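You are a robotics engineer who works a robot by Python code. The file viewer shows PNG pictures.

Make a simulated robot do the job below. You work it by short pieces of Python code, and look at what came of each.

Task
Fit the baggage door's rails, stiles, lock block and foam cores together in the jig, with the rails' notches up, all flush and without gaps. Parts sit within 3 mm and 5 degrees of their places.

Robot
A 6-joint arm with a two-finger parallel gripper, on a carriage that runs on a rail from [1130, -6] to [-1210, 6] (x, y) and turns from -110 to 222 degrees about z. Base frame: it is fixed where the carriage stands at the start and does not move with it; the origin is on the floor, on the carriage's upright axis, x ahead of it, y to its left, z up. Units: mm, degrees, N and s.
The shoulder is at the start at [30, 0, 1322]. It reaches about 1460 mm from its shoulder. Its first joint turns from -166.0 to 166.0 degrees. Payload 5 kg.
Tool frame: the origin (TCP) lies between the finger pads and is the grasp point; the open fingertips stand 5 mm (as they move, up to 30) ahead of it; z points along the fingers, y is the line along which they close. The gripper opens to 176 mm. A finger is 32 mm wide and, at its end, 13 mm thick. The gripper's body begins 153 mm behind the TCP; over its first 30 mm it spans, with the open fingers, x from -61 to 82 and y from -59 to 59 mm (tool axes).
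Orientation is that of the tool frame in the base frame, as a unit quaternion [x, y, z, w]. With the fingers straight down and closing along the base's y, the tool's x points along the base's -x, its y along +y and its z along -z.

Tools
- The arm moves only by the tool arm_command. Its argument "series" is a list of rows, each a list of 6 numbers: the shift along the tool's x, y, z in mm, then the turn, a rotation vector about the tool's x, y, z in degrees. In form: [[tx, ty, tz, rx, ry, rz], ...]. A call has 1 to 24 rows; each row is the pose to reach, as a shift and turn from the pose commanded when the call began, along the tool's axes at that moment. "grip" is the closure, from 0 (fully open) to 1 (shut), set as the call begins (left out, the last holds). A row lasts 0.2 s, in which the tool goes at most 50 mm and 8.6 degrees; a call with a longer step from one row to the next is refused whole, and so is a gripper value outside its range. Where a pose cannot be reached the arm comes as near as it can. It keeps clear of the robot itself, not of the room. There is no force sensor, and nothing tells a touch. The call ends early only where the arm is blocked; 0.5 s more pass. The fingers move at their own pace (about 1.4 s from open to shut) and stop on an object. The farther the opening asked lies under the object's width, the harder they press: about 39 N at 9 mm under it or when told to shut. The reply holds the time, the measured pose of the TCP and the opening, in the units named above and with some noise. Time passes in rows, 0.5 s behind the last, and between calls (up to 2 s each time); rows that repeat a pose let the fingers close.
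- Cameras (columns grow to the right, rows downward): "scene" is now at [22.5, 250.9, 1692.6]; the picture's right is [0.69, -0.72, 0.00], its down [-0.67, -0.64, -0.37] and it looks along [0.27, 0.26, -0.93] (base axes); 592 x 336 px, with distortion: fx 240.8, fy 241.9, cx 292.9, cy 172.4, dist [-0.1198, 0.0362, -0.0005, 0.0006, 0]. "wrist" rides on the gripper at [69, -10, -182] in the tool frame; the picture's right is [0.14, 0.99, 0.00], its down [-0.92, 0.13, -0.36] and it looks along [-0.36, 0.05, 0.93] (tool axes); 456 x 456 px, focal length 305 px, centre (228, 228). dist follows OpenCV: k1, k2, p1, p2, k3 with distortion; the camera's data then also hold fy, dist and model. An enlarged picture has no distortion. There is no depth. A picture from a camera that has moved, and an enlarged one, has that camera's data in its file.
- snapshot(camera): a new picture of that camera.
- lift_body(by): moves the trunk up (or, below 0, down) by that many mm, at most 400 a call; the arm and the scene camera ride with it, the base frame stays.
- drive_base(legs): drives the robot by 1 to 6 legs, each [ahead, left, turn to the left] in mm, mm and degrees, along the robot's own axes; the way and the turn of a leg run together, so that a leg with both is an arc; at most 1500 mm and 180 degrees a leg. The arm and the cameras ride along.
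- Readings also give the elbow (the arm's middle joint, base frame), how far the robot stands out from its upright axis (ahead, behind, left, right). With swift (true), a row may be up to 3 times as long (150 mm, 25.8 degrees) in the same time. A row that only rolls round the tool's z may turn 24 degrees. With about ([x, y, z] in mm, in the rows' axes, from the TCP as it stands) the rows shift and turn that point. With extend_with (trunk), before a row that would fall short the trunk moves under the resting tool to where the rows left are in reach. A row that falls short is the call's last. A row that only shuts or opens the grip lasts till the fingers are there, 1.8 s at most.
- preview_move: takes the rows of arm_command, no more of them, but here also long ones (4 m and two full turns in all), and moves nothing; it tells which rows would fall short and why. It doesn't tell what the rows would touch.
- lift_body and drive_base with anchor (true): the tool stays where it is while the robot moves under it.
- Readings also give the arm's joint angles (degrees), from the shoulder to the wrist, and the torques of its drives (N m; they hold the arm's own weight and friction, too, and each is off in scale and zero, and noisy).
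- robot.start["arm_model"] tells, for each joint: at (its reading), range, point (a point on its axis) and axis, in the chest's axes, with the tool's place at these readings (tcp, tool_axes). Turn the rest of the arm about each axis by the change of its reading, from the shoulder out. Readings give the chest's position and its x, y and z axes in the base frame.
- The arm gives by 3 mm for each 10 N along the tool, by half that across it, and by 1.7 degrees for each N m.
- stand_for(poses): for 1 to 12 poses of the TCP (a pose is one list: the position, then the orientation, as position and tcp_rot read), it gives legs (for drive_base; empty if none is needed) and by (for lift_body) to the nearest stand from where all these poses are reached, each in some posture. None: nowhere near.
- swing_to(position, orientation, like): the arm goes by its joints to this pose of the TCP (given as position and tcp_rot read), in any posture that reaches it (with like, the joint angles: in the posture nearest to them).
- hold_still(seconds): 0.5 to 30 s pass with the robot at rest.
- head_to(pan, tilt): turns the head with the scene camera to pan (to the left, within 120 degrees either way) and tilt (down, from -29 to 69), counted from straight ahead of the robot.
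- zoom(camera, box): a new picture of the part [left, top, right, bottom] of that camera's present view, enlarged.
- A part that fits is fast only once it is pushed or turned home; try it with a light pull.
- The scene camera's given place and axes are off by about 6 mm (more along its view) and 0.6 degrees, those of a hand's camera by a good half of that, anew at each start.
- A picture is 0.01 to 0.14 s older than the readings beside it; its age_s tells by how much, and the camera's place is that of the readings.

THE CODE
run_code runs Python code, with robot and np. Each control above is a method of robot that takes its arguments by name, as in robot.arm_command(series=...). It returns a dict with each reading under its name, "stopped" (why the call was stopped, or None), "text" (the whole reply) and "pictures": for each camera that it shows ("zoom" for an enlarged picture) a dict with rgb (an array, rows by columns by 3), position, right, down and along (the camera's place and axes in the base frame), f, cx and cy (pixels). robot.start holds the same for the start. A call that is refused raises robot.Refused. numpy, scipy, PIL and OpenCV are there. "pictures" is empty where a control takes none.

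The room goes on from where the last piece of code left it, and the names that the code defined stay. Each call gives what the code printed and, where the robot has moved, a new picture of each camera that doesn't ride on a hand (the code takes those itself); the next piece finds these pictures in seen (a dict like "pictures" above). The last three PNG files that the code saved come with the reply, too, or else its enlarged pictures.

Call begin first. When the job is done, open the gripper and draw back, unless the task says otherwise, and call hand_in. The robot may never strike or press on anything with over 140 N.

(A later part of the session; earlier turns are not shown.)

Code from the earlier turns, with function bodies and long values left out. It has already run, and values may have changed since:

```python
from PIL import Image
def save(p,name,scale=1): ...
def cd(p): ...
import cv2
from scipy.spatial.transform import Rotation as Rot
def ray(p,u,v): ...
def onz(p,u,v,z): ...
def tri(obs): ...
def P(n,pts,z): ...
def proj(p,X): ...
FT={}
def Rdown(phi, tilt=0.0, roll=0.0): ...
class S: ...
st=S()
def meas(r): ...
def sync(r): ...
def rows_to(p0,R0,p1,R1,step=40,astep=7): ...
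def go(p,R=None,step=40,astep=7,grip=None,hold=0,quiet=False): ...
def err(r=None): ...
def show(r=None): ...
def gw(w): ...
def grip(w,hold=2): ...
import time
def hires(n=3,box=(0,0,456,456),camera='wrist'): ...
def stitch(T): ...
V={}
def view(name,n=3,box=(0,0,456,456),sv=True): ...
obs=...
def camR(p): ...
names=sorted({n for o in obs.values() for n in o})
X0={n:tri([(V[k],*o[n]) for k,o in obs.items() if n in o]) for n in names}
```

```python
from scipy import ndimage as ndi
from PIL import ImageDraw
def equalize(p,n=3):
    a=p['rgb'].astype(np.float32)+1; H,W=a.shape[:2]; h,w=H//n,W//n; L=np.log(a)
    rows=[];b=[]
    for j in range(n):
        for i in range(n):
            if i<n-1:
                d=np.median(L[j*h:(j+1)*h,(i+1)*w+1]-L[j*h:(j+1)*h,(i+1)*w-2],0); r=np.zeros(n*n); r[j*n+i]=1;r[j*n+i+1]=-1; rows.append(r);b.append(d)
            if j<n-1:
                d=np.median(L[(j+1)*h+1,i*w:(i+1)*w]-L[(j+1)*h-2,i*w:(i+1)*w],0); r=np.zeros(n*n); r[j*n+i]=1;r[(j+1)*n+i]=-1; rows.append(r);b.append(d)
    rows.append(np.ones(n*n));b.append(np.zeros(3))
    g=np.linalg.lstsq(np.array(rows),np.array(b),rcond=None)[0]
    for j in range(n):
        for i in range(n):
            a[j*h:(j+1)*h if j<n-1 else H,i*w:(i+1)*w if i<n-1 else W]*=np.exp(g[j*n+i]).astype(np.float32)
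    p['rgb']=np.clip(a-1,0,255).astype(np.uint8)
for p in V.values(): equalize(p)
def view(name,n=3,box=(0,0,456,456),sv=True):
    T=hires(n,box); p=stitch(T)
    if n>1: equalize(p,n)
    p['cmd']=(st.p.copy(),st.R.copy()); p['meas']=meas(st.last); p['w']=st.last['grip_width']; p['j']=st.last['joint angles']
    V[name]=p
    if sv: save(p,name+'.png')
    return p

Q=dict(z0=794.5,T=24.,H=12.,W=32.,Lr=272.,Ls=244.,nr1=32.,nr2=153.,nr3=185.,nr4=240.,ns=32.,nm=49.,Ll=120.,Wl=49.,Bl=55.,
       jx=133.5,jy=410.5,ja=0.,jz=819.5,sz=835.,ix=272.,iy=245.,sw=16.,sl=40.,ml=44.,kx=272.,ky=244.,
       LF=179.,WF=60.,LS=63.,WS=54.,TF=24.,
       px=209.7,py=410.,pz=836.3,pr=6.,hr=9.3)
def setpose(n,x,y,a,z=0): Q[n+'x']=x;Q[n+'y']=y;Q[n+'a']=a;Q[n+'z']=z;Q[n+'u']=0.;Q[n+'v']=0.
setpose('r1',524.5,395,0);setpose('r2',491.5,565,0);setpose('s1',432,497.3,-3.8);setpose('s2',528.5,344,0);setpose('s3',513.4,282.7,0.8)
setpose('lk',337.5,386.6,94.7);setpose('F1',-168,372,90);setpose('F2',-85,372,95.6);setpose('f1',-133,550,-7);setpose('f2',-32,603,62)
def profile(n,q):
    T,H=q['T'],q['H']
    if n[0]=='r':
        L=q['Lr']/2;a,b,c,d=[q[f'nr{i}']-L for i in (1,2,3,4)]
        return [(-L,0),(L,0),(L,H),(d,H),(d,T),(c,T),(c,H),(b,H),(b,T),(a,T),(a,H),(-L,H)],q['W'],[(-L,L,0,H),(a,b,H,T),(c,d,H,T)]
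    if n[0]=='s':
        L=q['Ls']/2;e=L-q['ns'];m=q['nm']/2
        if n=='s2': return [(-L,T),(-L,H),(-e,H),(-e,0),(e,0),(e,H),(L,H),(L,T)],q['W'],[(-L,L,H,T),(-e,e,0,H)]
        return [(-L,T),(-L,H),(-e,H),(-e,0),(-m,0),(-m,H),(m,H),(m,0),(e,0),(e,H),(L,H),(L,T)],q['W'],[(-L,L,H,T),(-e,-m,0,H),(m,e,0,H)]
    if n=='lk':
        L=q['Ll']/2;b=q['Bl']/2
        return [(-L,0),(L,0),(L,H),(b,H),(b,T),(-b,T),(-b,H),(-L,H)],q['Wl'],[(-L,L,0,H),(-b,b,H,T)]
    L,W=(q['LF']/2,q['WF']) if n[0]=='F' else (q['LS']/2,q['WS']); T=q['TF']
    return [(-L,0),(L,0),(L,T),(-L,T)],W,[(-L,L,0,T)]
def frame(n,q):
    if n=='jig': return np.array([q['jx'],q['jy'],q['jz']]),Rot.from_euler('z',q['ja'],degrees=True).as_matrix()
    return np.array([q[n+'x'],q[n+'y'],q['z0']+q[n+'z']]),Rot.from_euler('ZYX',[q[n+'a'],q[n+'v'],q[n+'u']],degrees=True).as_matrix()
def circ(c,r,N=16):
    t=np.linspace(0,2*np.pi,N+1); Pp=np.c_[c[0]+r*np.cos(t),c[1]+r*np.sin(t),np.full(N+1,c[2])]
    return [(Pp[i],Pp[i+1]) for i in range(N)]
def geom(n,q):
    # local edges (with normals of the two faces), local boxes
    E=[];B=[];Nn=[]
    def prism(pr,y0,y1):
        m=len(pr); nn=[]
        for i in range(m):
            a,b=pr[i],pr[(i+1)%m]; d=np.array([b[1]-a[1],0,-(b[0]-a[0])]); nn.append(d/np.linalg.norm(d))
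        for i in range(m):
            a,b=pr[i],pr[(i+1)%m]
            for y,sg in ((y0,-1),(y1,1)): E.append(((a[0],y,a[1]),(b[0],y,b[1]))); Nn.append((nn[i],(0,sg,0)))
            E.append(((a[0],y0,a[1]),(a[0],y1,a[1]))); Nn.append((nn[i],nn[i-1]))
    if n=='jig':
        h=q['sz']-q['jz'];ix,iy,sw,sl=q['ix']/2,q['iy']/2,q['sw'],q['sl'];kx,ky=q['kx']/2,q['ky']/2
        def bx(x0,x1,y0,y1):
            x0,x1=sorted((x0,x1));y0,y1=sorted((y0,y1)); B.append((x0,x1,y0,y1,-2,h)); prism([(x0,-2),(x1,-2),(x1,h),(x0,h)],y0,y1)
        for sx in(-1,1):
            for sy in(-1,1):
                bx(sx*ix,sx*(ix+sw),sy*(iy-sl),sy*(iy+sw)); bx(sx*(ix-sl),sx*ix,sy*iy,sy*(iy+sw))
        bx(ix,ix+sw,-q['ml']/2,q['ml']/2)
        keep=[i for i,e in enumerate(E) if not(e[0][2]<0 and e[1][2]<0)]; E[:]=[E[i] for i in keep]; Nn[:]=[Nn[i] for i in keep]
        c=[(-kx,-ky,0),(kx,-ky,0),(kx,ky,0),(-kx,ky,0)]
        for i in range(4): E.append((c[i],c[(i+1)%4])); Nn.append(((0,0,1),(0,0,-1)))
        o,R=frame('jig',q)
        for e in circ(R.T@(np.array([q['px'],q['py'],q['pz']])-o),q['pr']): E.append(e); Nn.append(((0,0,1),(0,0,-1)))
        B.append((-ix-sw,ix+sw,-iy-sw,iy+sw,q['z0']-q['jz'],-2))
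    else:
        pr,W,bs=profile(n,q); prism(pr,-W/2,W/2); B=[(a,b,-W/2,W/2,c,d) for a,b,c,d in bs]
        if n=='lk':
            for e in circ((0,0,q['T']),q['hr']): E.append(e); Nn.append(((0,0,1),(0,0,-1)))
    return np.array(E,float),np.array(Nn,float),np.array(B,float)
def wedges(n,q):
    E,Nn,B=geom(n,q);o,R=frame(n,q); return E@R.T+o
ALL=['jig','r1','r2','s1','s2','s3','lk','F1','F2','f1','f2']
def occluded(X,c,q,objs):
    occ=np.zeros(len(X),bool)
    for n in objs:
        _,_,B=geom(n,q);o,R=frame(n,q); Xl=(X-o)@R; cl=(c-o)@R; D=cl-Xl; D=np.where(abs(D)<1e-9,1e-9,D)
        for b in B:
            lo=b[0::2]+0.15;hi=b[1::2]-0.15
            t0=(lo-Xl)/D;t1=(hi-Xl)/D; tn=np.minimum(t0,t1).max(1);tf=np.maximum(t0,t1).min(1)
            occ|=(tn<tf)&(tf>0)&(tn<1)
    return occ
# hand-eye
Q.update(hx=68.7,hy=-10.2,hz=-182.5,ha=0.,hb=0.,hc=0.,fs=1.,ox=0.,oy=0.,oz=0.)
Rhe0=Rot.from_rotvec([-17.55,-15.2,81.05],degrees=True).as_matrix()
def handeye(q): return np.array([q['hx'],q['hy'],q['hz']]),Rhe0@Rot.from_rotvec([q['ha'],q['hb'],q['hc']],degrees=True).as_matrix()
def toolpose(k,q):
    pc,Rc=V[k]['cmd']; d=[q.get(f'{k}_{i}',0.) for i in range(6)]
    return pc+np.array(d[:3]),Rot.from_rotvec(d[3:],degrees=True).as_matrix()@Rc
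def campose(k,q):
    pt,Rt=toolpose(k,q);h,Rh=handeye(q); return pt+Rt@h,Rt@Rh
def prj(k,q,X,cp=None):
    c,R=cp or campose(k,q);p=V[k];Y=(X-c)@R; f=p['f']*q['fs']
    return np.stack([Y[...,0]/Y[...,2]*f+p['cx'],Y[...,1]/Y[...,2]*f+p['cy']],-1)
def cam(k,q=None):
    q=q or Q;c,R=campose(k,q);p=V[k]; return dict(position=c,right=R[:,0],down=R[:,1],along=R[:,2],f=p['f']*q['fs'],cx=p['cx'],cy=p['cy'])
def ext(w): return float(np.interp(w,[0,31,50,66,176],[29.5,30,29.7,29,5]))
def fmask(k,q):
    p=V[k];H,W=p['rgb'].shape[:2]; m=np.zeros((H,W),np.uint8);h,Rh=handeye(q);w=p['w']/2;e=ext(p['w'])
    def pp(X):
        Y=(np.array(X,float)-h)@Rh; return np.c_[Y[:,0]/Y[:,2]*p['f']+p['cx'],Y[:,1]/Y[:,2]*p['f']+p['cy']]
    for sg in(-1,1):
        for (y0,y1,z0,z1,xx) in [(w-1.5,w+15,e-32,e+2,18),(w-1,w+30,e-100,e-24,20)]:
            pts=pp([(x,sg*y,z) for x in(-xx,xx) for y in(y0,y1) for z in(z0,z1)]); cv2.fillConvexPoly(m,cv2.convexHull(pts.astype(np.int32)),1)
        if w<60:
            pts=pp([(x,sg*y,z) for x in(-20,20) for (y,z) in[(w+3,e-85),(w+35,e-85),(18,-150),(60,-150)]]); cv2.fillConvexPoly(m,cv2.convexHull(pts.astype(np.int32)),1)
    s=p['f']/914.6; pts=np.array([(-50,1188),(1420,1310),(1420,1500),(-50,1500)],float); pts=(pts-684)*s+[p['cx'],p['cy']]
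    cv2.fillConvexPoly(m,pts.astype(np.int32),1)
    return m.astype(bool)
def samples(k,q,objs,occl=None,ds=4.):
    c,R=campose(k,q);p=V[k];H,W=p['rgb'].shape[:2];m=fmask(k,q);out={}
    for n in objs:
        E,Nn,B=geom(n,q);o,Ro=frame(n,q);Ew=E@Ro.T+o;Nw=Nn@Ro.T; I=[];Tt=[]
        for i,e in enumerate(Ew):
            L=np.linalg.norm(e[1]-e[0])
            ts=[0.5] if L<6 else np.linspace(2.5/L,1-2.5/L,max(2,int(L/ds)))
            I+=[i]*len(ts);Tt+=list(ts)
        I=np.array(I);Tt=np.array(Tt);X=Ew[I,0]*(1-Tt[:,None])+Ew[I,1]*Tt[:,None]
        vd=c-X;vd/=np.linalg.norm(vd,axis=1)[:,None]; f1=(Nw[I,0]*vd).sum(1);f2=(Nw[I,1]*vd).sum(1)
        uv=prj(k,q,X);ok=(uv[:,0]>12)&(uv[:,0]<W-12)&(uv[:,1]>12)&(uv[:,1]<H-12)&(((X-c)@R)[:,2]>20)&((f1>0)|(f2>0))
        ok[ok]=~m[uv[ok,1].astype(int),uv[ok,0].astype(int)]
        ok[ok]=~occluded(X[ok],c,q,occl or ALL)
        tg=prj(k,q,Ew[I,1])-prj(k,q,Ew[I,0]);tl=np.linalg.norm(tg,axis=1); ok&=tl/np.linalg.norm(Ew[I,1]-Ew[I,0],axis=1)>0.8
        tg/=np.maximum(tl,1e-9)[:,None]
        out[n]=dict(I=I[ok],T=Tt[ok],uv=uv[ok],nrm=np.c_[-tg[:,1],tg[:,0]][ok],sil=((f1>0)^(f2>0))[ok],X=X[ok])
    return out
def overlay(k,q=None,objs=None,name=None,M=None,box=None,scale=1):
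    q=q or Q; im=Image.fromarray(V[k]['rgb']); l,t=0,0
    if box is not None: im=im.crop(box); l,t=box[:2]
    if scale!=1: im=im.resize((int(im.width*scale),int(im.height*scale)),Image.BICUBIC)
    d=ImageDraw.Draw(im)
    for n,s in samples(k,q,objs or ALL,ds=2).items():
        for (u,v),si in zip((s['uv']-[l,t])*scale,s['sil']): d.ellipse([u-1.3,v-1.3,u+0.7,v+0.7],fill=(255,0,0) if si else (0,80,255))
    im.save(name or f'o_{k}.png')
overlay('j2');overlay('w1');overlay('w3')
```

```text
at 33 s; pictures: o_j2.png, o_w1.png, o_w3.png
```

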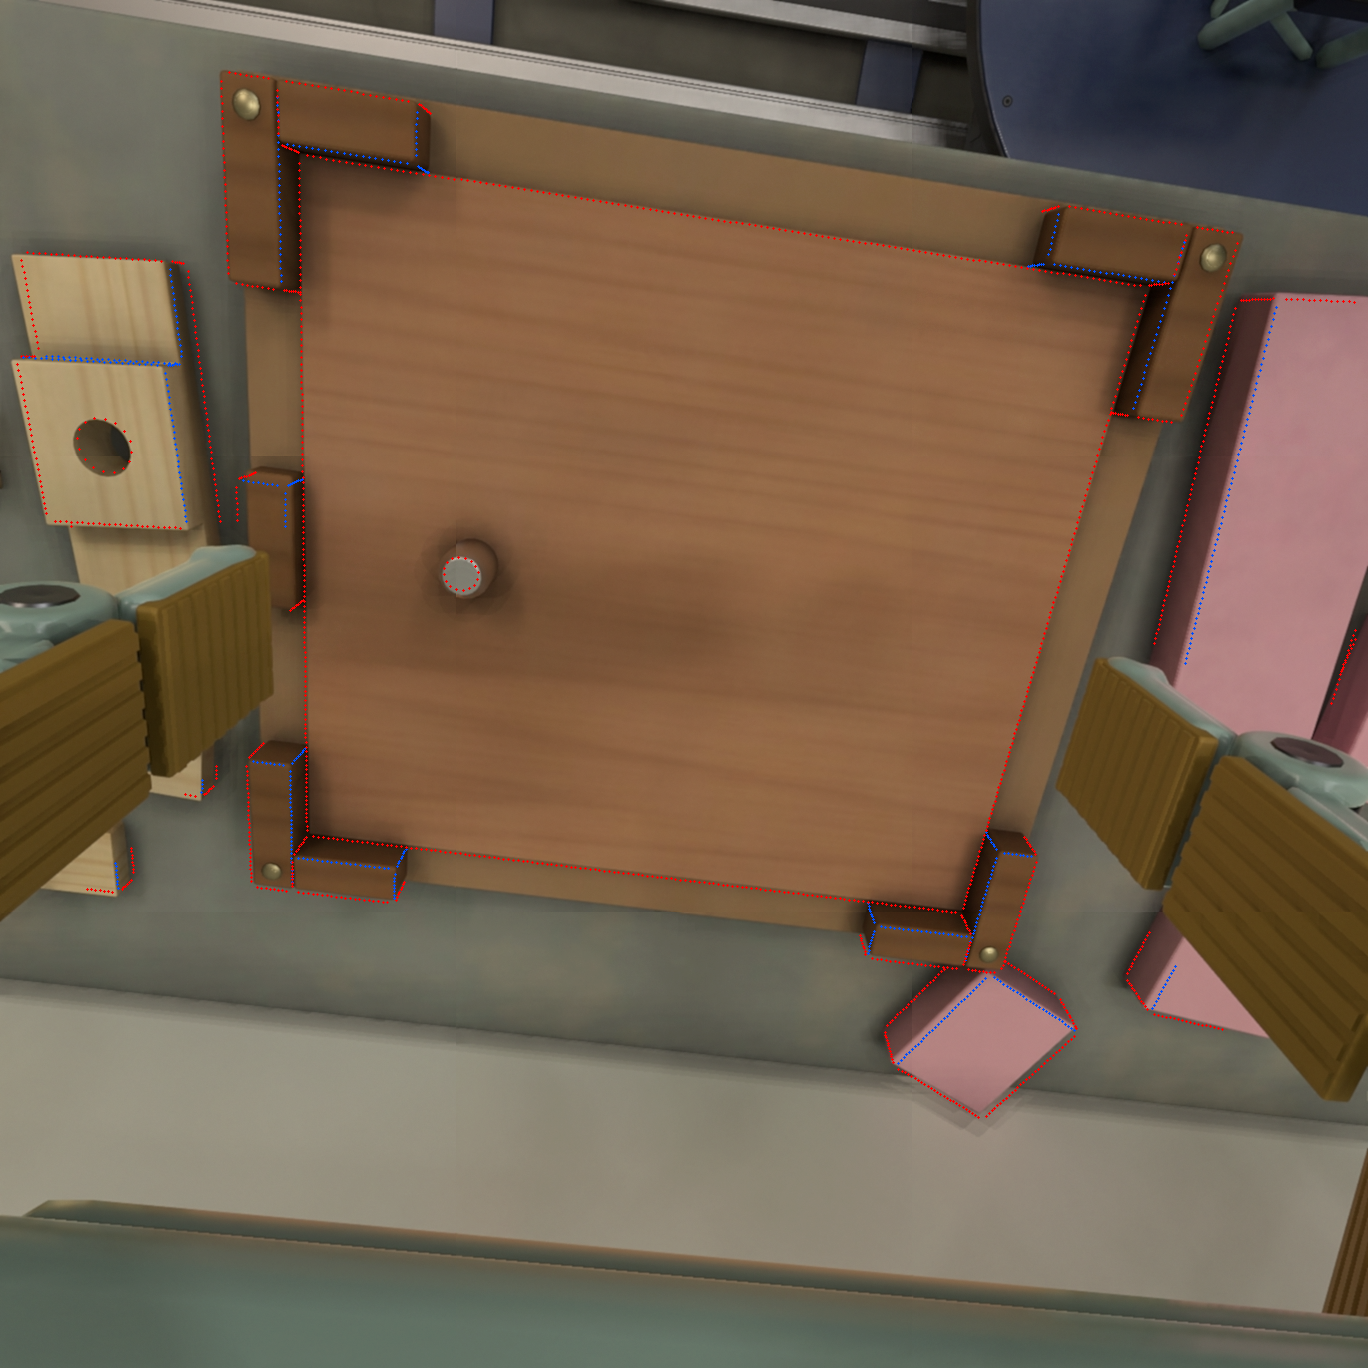

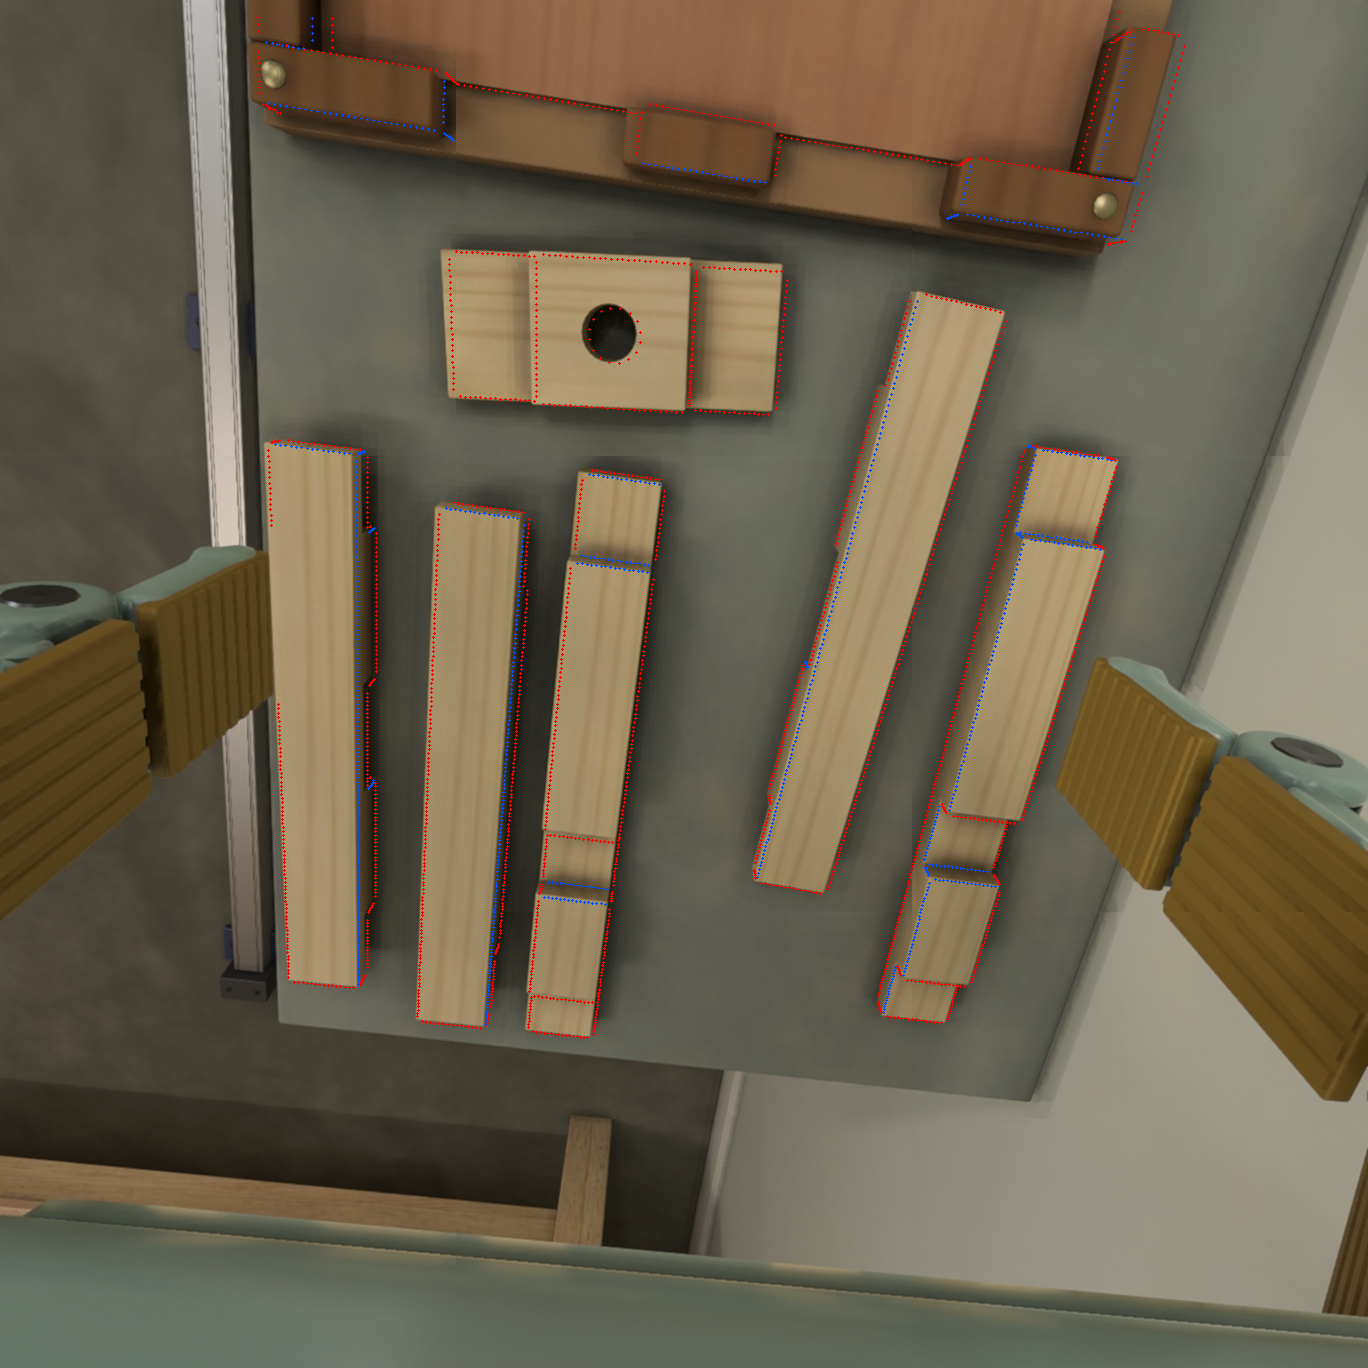

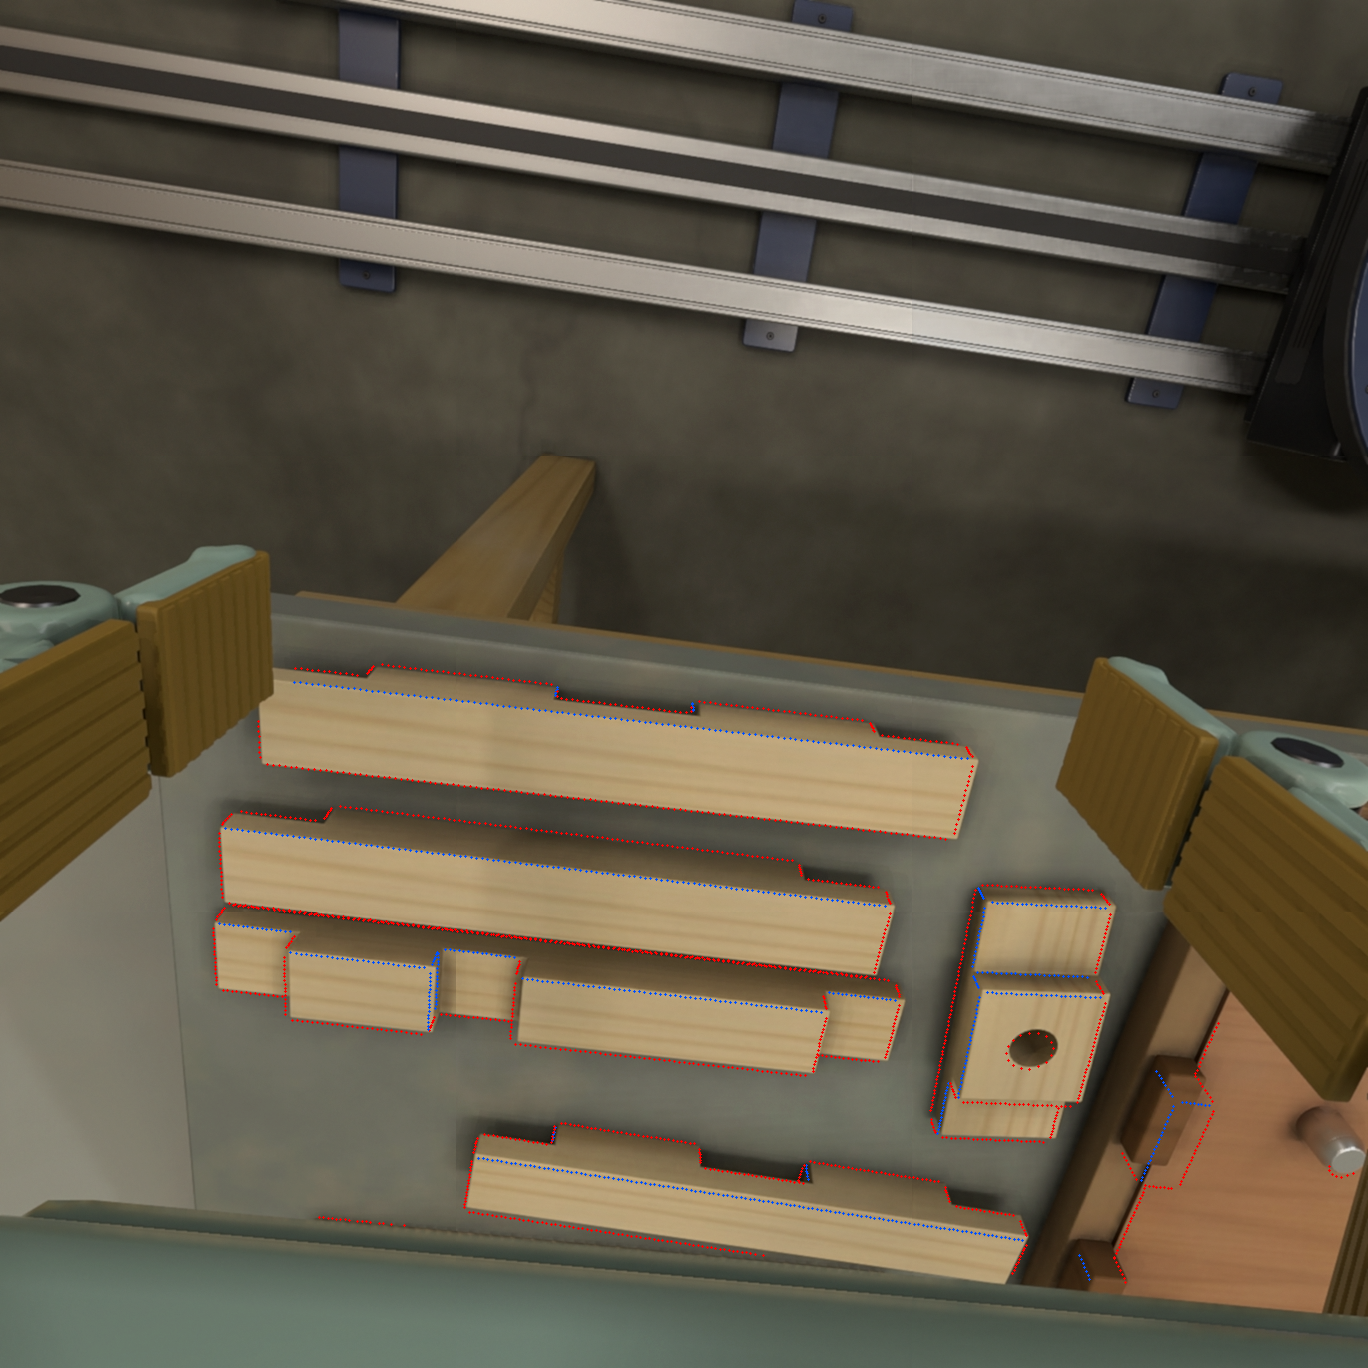

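```python
import inspect
Q['mz']=829.
_geom=geom
def geom(n,q):
    E,Nn,B=_geom(n,q)
    if n=='jig':
        h=q['sz']-q['jz'];m=q['mz']-q['jz']
        sel=(E[...,0]>q['ix']/2-1)&(abs(E[...,1])<q['ml']/2+1)&(abs(E[...,2]-h)<1e-6)
        E[...,2]=np.where(sel,m,E[...,2]); B[8,5]=m
    return E,Nn,B
def findedges(k,s,rng,sig=1.0):
    p=V[k]
    if p.get('sm') is None: p['sm']=ndi.gaussian_filter(p['rgb'].astype(np.float32),(0.8,0.8,0))
    t=np.arange(-rng-1,rng+1.01,0.5);tg=np.c_[s['nrm'][:,1],-s['nrm'][:,0]]
    prof=0
    for a in(-3,-1.5,0,1.5,3):
        U=s['uv'][:,None,:]+t[None,:,None]*s['nrm'][:,None,:]+a*tg[:,None,:]-0.5
        prof=prof+cv2.remap(p['sm'],U[...,0].astype(np.float32),U[...,1].astype(np.float32),cv2.INTER_LINEAR,borderMode=cv2.BORDER_REPLICATE)/5
    g=np.linalg.norm(prof[:,2:]-prof[:,:-2],axis=2);tt=t[1:-1]
    pk=np.zeros_like(g,bool);pk[:,1:-1]=(g[:,1:-1]>=g[:,:-2])&(g[:,1:-1]>=g[:,2:])
    sc=np.sqrt(g)*pk*np.exp(-0.5*(tt/(rng*0.75))**2)
    i=np.clip(sc.argmax(1),1,len(tt)-2);ar=np.arange(len(i));a,b,c=g[ar,i-1],g[ar,i],g[ar,i+1]
    off=tt[i]+0.5*np.clip(0.5*(a-c)/np.minimum(a-2*b+c,-1e-6),-1,1)
    return off,b*pk[ar,i]
def fit(views,objs,free,prior=None,rngs=(10,7,5,3,3),q=None,silonly=False,occl=None,verbose=True,thr=4,filt=None):
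    q=Q if q is None else q; prior=prior or {}
    for f in free: q.setdefault(f,0.)
    for rng in rngs:
        D=[]
        for k in views:
            for n,s in samples(k,q,objs,occl).items():
                if len(s['I'])==0: continue
                off,g=findedges(k,s,rng); w=np.clip((g-thr)/10,0,1)*np.where(s['sil'],1,0 if silonly else 0.4)
                if n=='jig': w=w*np.where((s['I']>=len(geom('jig',q)[0])-20),1,0.35)
                if filt: w=w*filt(k,n,s)
                ok=w>0
                if ok.sum(): D.append((k,n,s['I'][ok],s['T'][ok][:,None],(s['uv']+off[:,None]*s['nrm'])[ok],s['nrm'][ok],w[ok]))
        def res(qq):
            Ew={n:wedges(n,qq) for n in objs};cp={k:campose(k,qq) for k in views}
            return np.concatenate([((prj(k,qq,Ew[n][I,0]*(1-T)+Ew[n][I,1]*T,cp[k])-uv)*nr).sum(1) for k,n,I,T,uv,nr,w in D])
        w0=np.concatenate([d[6] for d in D])
        r=res(q);J=np.zeros((len(r),len(free)))
        for i,f in enumerate(free):
            h=1e-4 if f=='fs' else 0.01; qq=dict(q);qq[f]+=h;J[:,i]=(res(qq)-r)/h
        x0=np.array([q[f] for f in free]);mu=np.array([prior.get(f,(q[f],10))[0] for f in free]);sg=np.array([prior.get(f,(0,10))[1] for f in free]);dx=np.zeros(len(free))
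        for it in range(8):
            rr=r+J@dx;w=w0/(1+(rr/max(0.8,rng/4))**2)/4.
            Hh=J.T@(J*w[:,None])+np.diag(1/sg**2);dx=-np.linalg.solve(Hh,J.T@(w*r)+(x0-mu)/sg**2)
        for f,d in zip(free,dx): q[f]+=float(d)
    rr=res(q);sd=np.sqrt(np.diag(np.linalg.inv(Hh)))
    if verbose: print('n',len(rr),'median|r| %.2f'%np.median(abs(rr)),'inl %.2f'%np.mean(abs(rr)<1.5))
    return dict(zip(free,sd))
def vp(views,sp=1.0,sr=0.2):
    fr=[f'{k}_{i}' for k in views for i in range(6)]
    return fr,{f:(0,sp if int(f[-1])<3 else sr) for f in fr}
def pq(keys,sd=None,q=None):
    q=q or Q; print('  '.join(f"{k}={q[k]:.2f}"+(f"±{sd[k]:.2f}" if sd and k in sd else '') for k in keys))
views=list(V)
dims='z0 T H W Lr Ls nr1 nr2 nr3 nr4 ns nm Ll Wl Bl jx jy ja jz sz mz ix iy sw sl ml kx ky LF WF LS WS TF px py pz pr hr'.split()
poses=[n+c for n in ALL[1:] for c in 'xya']
he='hx hy hz ha hb hc'.split()
fr,pr=vp(views); pr.update(hx=(68.7,3.5),hy=(-10.2,3.5),hz=(-182.5,1.),ha=(0,.4),hb=(0,.4),hc=(0,.4))
t=time.time()
sd=fit(views,ALL,dims+poses+he+fr,pr,rngs=(12,10,7,5,4,3,3))
print(time.time()-t)
pq(dims,sd);pq(poses,sd);pq(he,sd)
for k in views: print(k,np.array([Q[f'{k}_{i}'] for i in range(6)]),V[k]['meas'][0]-V[k]['cmd'][0])
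overlay('w1');overlay('j1')
```

```text
n 7974 median|r| 0.20 inl 0.96
12.833307027816772
z0=799.84±1.24  T=20.99±0.13  H=10.13±0.14  W=31.86±0.08  Lr=271.74±0.63  Ls=243.82±0.54  nr1=32.36±0.20  nr2=151.32±0.37  nr3=184.42±0.45  nr4=239.36±0.55  ns=32.49±0.24  nm=51.11±0.55  Ll=119.78±0.29  Wl=49.81±0.15  Bl=54.94±0.18  jx=132.16±0.55  jy=409.06±0.55  ja=-0.18±0.12  jz=819.96±1.22  sz=835.38±1.22  mz=828.37±1.24  ix=273.58±0.62  iy=245.66±0.58  sw=15.56±0.13  sl=39.79±0.21  ml=47.50±0.55  kx=271.94±0.59  ky=243.91±0.53  LF=178.38±0.45  WF=59.01±0.27  LS=63.23±0.26  WS=54.31±0.24  TF=20.14±0.21  px=208.25±0.54  py=408.75±0.51  pz=838.56±1.34  pr=6.68±0.11  hr=9.63±0.10
r1x=522.86±0.74  r1y=393.37±0.71  r1a=-0.31±0.12  r2x=491.32±0.76  r2y=564.12±0.76  r2a=-0.23±0.13  s1x=431.44±0.63  s1y=496.35±0.62  s1a=-4.08±0.12  s2x=526.99±0.75  s2y=342.69±0.73  s2a=-0.20±0.12  s3x=511.57±0.76  s3y=281.78±0.74  s3a=0.58±0.12  lkx=336.15±0.51  lky=385.45±0.51  lka=95.36±0.14  F1x=-165.19±1.11  F1y=369.97±1.03  F1a=89.98±0.28  F2x=-82.78±0.90  F2y=369.93±0.86  F2a=95.43±0.16  f1x=-130.46±1.10  f1y=548.43±1.01  f1a=-8.42±0.65  f2x=-30.20±0.88  f2y=600.68±0.89  f2a=62.24±0.29
hx=71.65±0.59  hy=-9.64±0.60  hz=-182.50±0.98  ha=-0.39±0.08  hb=-0.09±0.09  hc=0.26±0.13
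j1 [-0.28  0.22 -0.31 -0.09  0.08 -0.02] [1.5 0.9 2. ]
j2 [-0.38 -0.52  0.19  0.12  0.01  0.1 ] [-0.5  0.4 -0.7]
j3 [ 0.18  0.    0.07  0.08 -0.22 -0.06] [ 0.1 -1.2 -0.2]
j4 [ 0.36 -0.16 -0.18 -0.09 -0.12 -0.32] [ 0.9 -0.7  1.7]
w1 [ 0.05 -0.08  0.59  0.05 -0.06 -0.01] [1.1 0.2 1.2]
w2 [ 0.32  0.13 -0.36 -0.05  0.16  0.16] [-0.2 -0.3 -0.6]
w3 [-0.25  0.41 -0.    0.26  0.13  0.07] [ 0.  -0.9  0.3]
at 33 s; pictures: o_w1.png, o_j1.png
```

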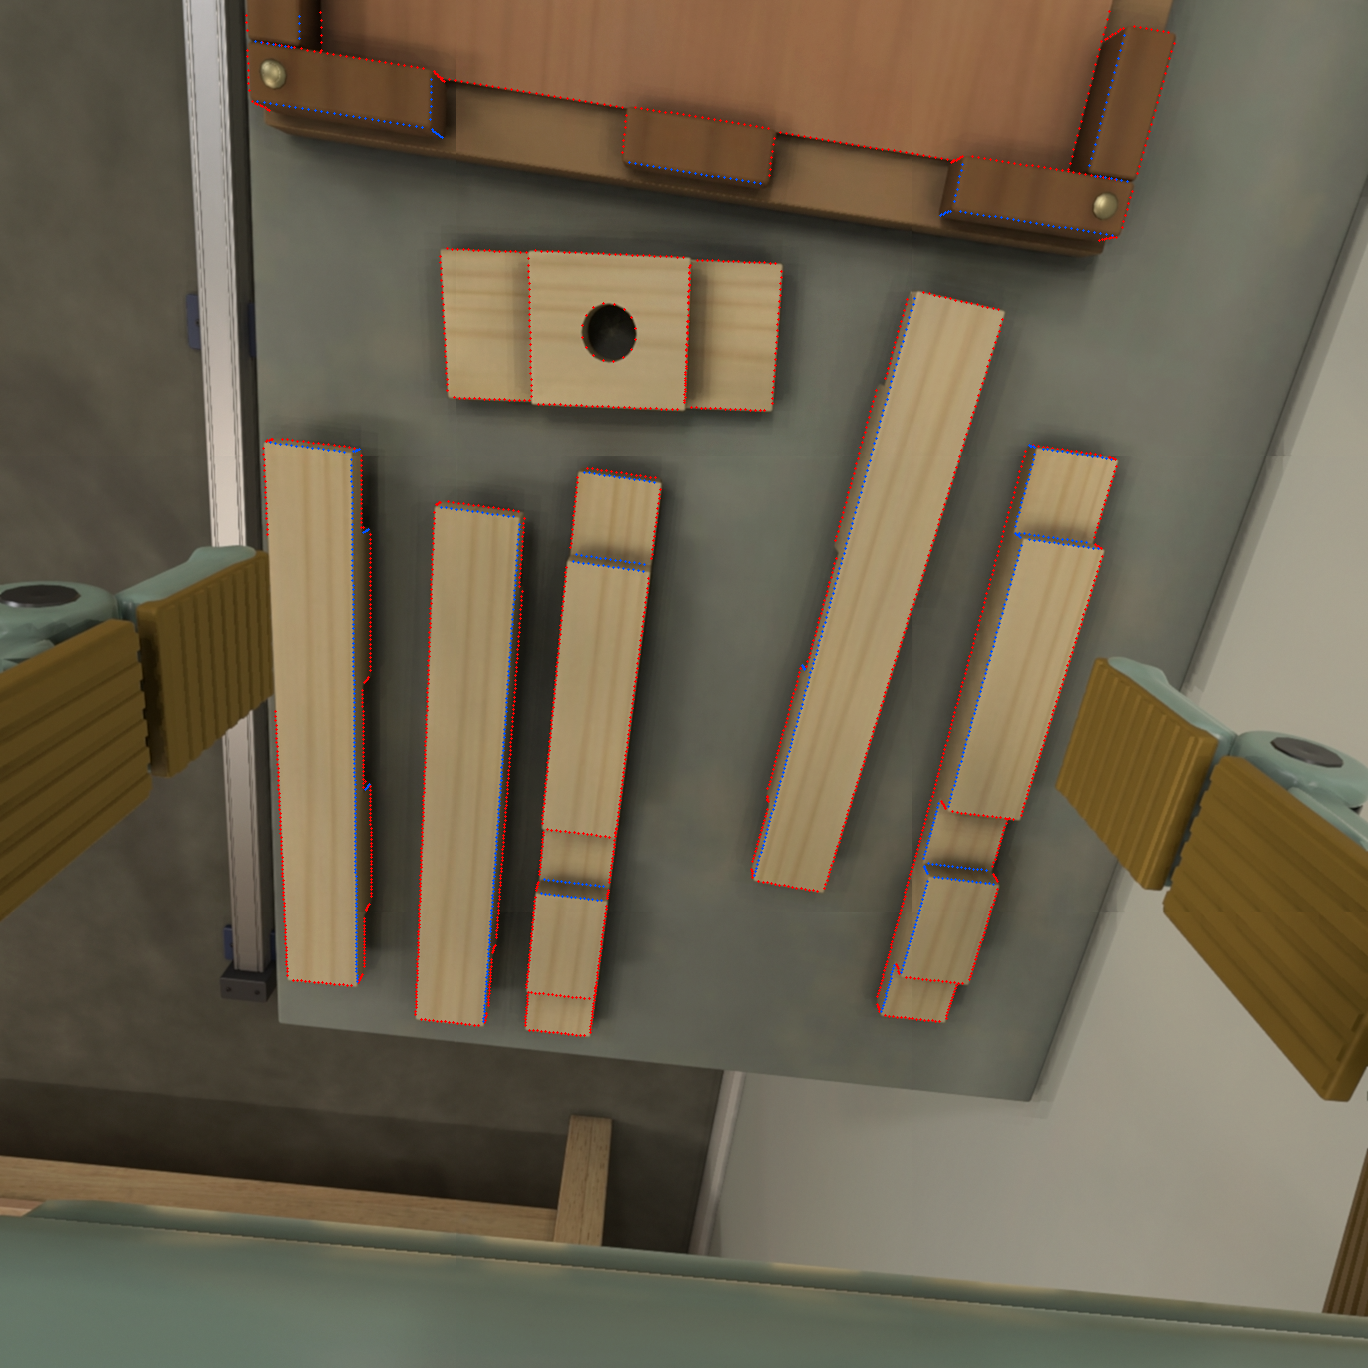

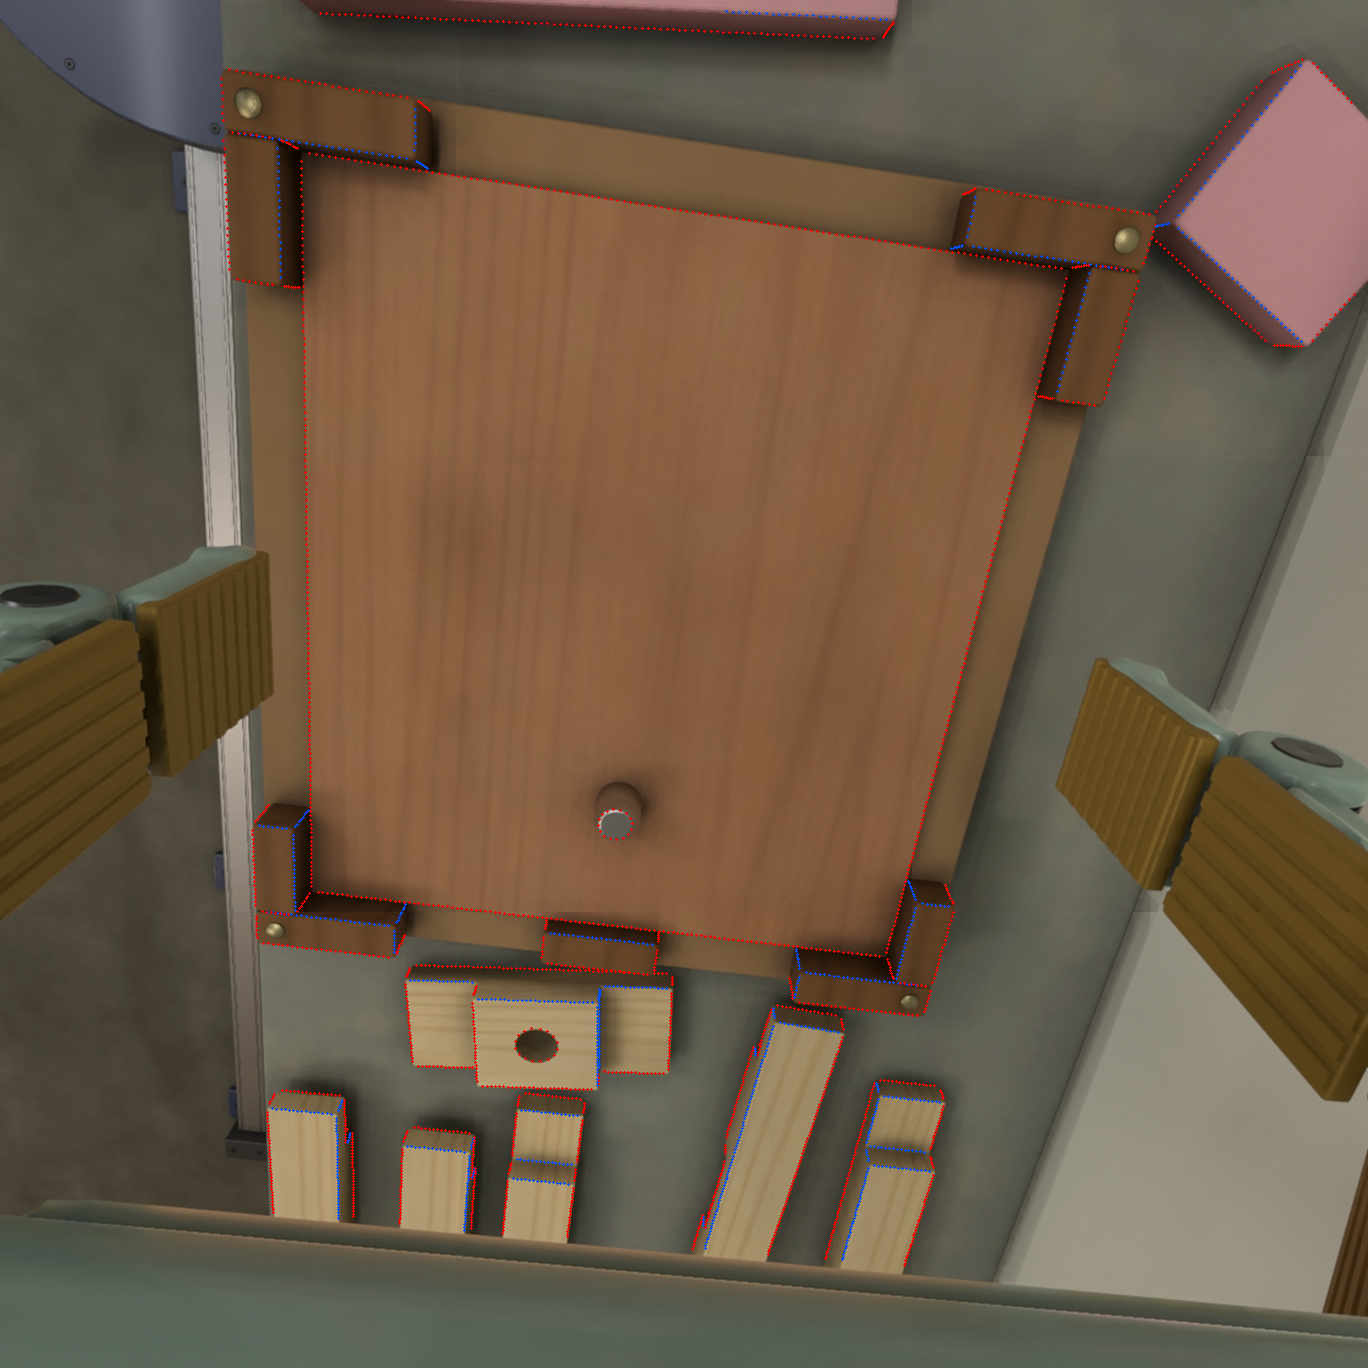

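```python
def toolray(p,u,v,q=None):
    h,Rh=handeye(q or Q); d=Rh@np.array([(u-p['cx'])/p['f'],(v-p['cy'])/p['f'],1]); return h,d
def onplane(p,u,v,ax,val):
    h,d=toolray(p,u,v); return h+d*(val-h[ax])/d[ax]
for (u,v),y in [((268,553),-88),((273,692),-88),((1097,659),88),((1057,786),88)]: print(onplane(V['j1'],u,v,1,y))
for g,pts in {0.82:[(307,158),(550,190),(513,406)],0.72:[(241,150),(617,199),(577,413),(224,368)],0.62:[(175,143),(680,208),(638,420),(160,362)]}.items():
    p=FT[g][1]; print(g,FT[g][0]['grip_width'])
    for u,v in pts: print('   ',onplane(p,u/2,v/2,2,29.5))
```

```text
[ 16.39 -88.     1.61]
[-14.69 -88.     1.74]
[16.2 88.   2.9]
[-14.79  88.     2.58]
0.82 31.4
    [ 15.43 -16.78  29.5 ]
    [15.4  15.92 29.5 ]
    [-16.31  15.87  29.5 ]
0.72 49.8
    [ 15.35 -25.56  29.5 ]
    [15.36 25.03 29.5 ]
    [-16.18  24.99  29.5 ]
    [-15.98 -25.    29.5 ]
0.62 66.3
    [ 15.13 -34.31  29.5 ]
    [15.26 33.65 29.5 ]
    [-16.09  33.73  29.5 ]
    [-16.27 -33.92  29.5 ]
at 33 s; pictures: none, as the robot has not moved
```

```python
for u,v in [(1033,1100),(1300,380)]: print('bench far edge',onz(cam('w1'),u,v,Q['z0']))
for u,v in [(221,955),(900,1030)]: print('bench far edge',onz(cam('w2'),u,v,Q['z0']))
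for u,v in [(20,980),(1300,1120)]: print('bench far edge',onz(cam('j2'),u,v,Q['z0']))
cnt=[0]
def nv(pre='v',**kw):
    cnt[0]+=1; k=f'{pre}{cnt[0]}'; view(k,sv=False,**kw); return k
def dev(k): return np.array([Q.get(f'{k}_{i}',0) for i in range(6)])
go([500,260,960],Rdown(270),quiet=True)
go([140,410,960],Rdown(180),grip=gw(32),quiet=True)
go([150,410,870],Rdown(180),hold=1)
TT=[]
for z in [856,852,850,848,846]:
    go([150,410,z],step=10,hold=1,quiet=True)
    k=nv(); fr,pr=vp([k],3,0.5); fit([k],['jig','lk'],fr,pr,rngs=(12,8,5,3,3)); TT.append(k)
    print(z,dev(k),'true z',z+dev(k)[2],st.last['position'],st.last['joint torques'])
    if dev(k)[2]>2.0: break
overlay(k)
go([150,410,900],step=20)
```

```text
bench far edge [679.74 642.16 799.84]
bench far edge [318.36 644.36 799.84]
bench far edge [681.64 640.31 799.84]
bench far edge [346.7  641.71 799.84]
bench far edge [410.39 641.1  799.84]
bench far edge [-210.82  644.18  799.84]
pos [149.  410.9 871.3] err [-1.   0.9  1.3] [-0.11  0.11  0.23] w 32.0 j [-44.2, 53.2, 0.0, 127.5, -2.1, -0.6, 46.1] elb [120.8, 384.0, 1679.5]
n 244 median|r| 0.14 inl 0.93
856 [ 0.37 -0.    0.17 -0.07  0.17  0.15] true z 856.1724226847263 [150.7, 410.3, 856.8] [0.37, -57.55, -0.38, -3.75, -0.15, 0.15, 0.26]
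n 243 median|r| 0.16 inl 0.92
852 [ 0.86  0.26  0.55 -0.08  0.11  0.1 ] true z 852.5501139837415 [150.9, 409.7, 851.9] [0.37, -56.85, -0.12, -2.89, -0.12, 0.1, 0.25]
n 242 median|r| 0.15 inl 0.94
850 [ 0.43  0.14  0.78 -0.07  0.07  0.15] true z 850.7849678372813 [150.1, 410.7, 851.7] [1.08, -58.26, -0.13, -3.74, 0.04, 0.05, 0.19]
n 236 median|r| 0.14 inl 0.93
848 [ 0.36  0.1   1.59 -0.06  0.07  0.13] true z 849.5857509556935 [150.0, 410.7, 851.4] [1.15, -56.07, -0.89, -3.1, 0.11, -0.17, 0.2]
n 236 median|r| 0.15 inl 0.93
846 [ 0.35  0.1   3.53 -0.04  0.06  0.13] true z 849.5340882369057 [150.0, 410.7, 851.3] [0.87, -53.59, -0.84, -3.41, -0.13, -0.12, 0.3]
pos [153.1 407.6 901.4] err [ 3.1 -2.4  1.4] [-0.   -0.11  0.23] w 32.0 j [-44.0, 50.2, 0.0, 128.1, -0.3, 1.7, 44.1] elb [109.5, 369.1, 1703.1]
at 43 s; pictures: scene, o_v5.png
```

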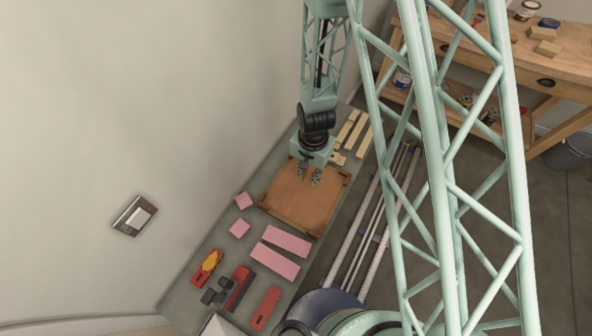

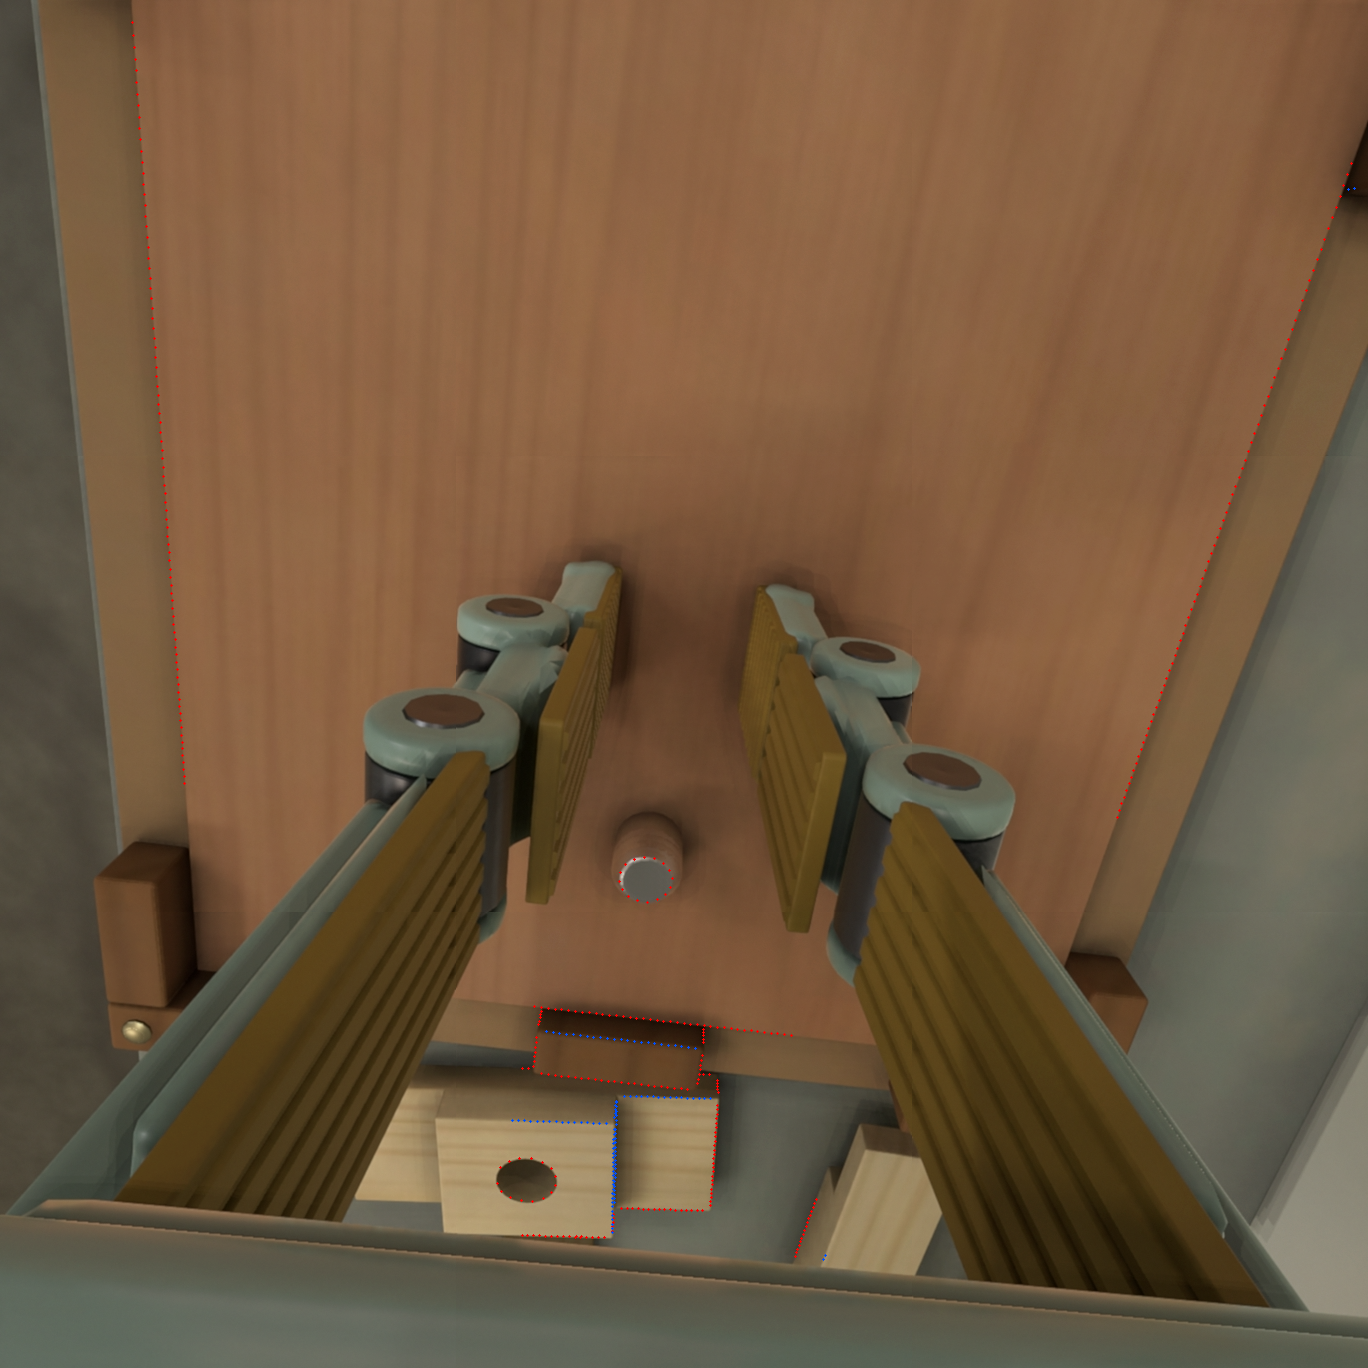

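```python
def ext(w): return float(np.interp(w,[0,31,50,66,176],[29.2,29.6,29.4,28.7,5]))
def opt(n,loc,q=None):
    o,R=frame(n,q or Q); return o+R@np.array(loc,float)
def locate(fixed,freeobj=(),cs='xya',k=None,sp=1.5,sr=0.3,rngs=(10,7,5,3,3),psd=None,**kw):
    k=k or nv(); fr,pr=vp([k],sp,sr); fo=[n+c for n in freeobj for c in cs]
    for f in fo: pr[f]=(Q[f],(psd or {}).get(f[-1],5))
    sd=fit([k],list(fixed)+list(freeobj),fr+fo,pr,rngs=rngs,**kw)
    print(k,'dev',dev(k)); 
    if fo: pq(fo,sd)
    return k
go([300,400,900],quiet=True)
g=opt('r1',[-10,0,0])
go([g[0],g[1],900],Rdown(180+Q['r1a']),grip=gw(38),quiet=True)
go([g[0],g[1],860],step=20,hold=2)
k=locate(['r1','s1','s2','s3','r2'])
overlay(k)
```

```text
pos [512.8 394.2 860.6] err [-0.06  0.78  0.6 ] [-0.   -0.11 -0.03] w 38.0 j [-26.7, 62.9, 0.0, 86.7, -0.1, 30.2, 27.0] elb [264.4, 270.2, 1577.1]
n 614 median|r| 0.26 inl 1.00
v6 dev [ 0.06  1.1   0.29 -0.07  0.17 -0.04]
at 48 s; pictures: scene, o_v6.png
```

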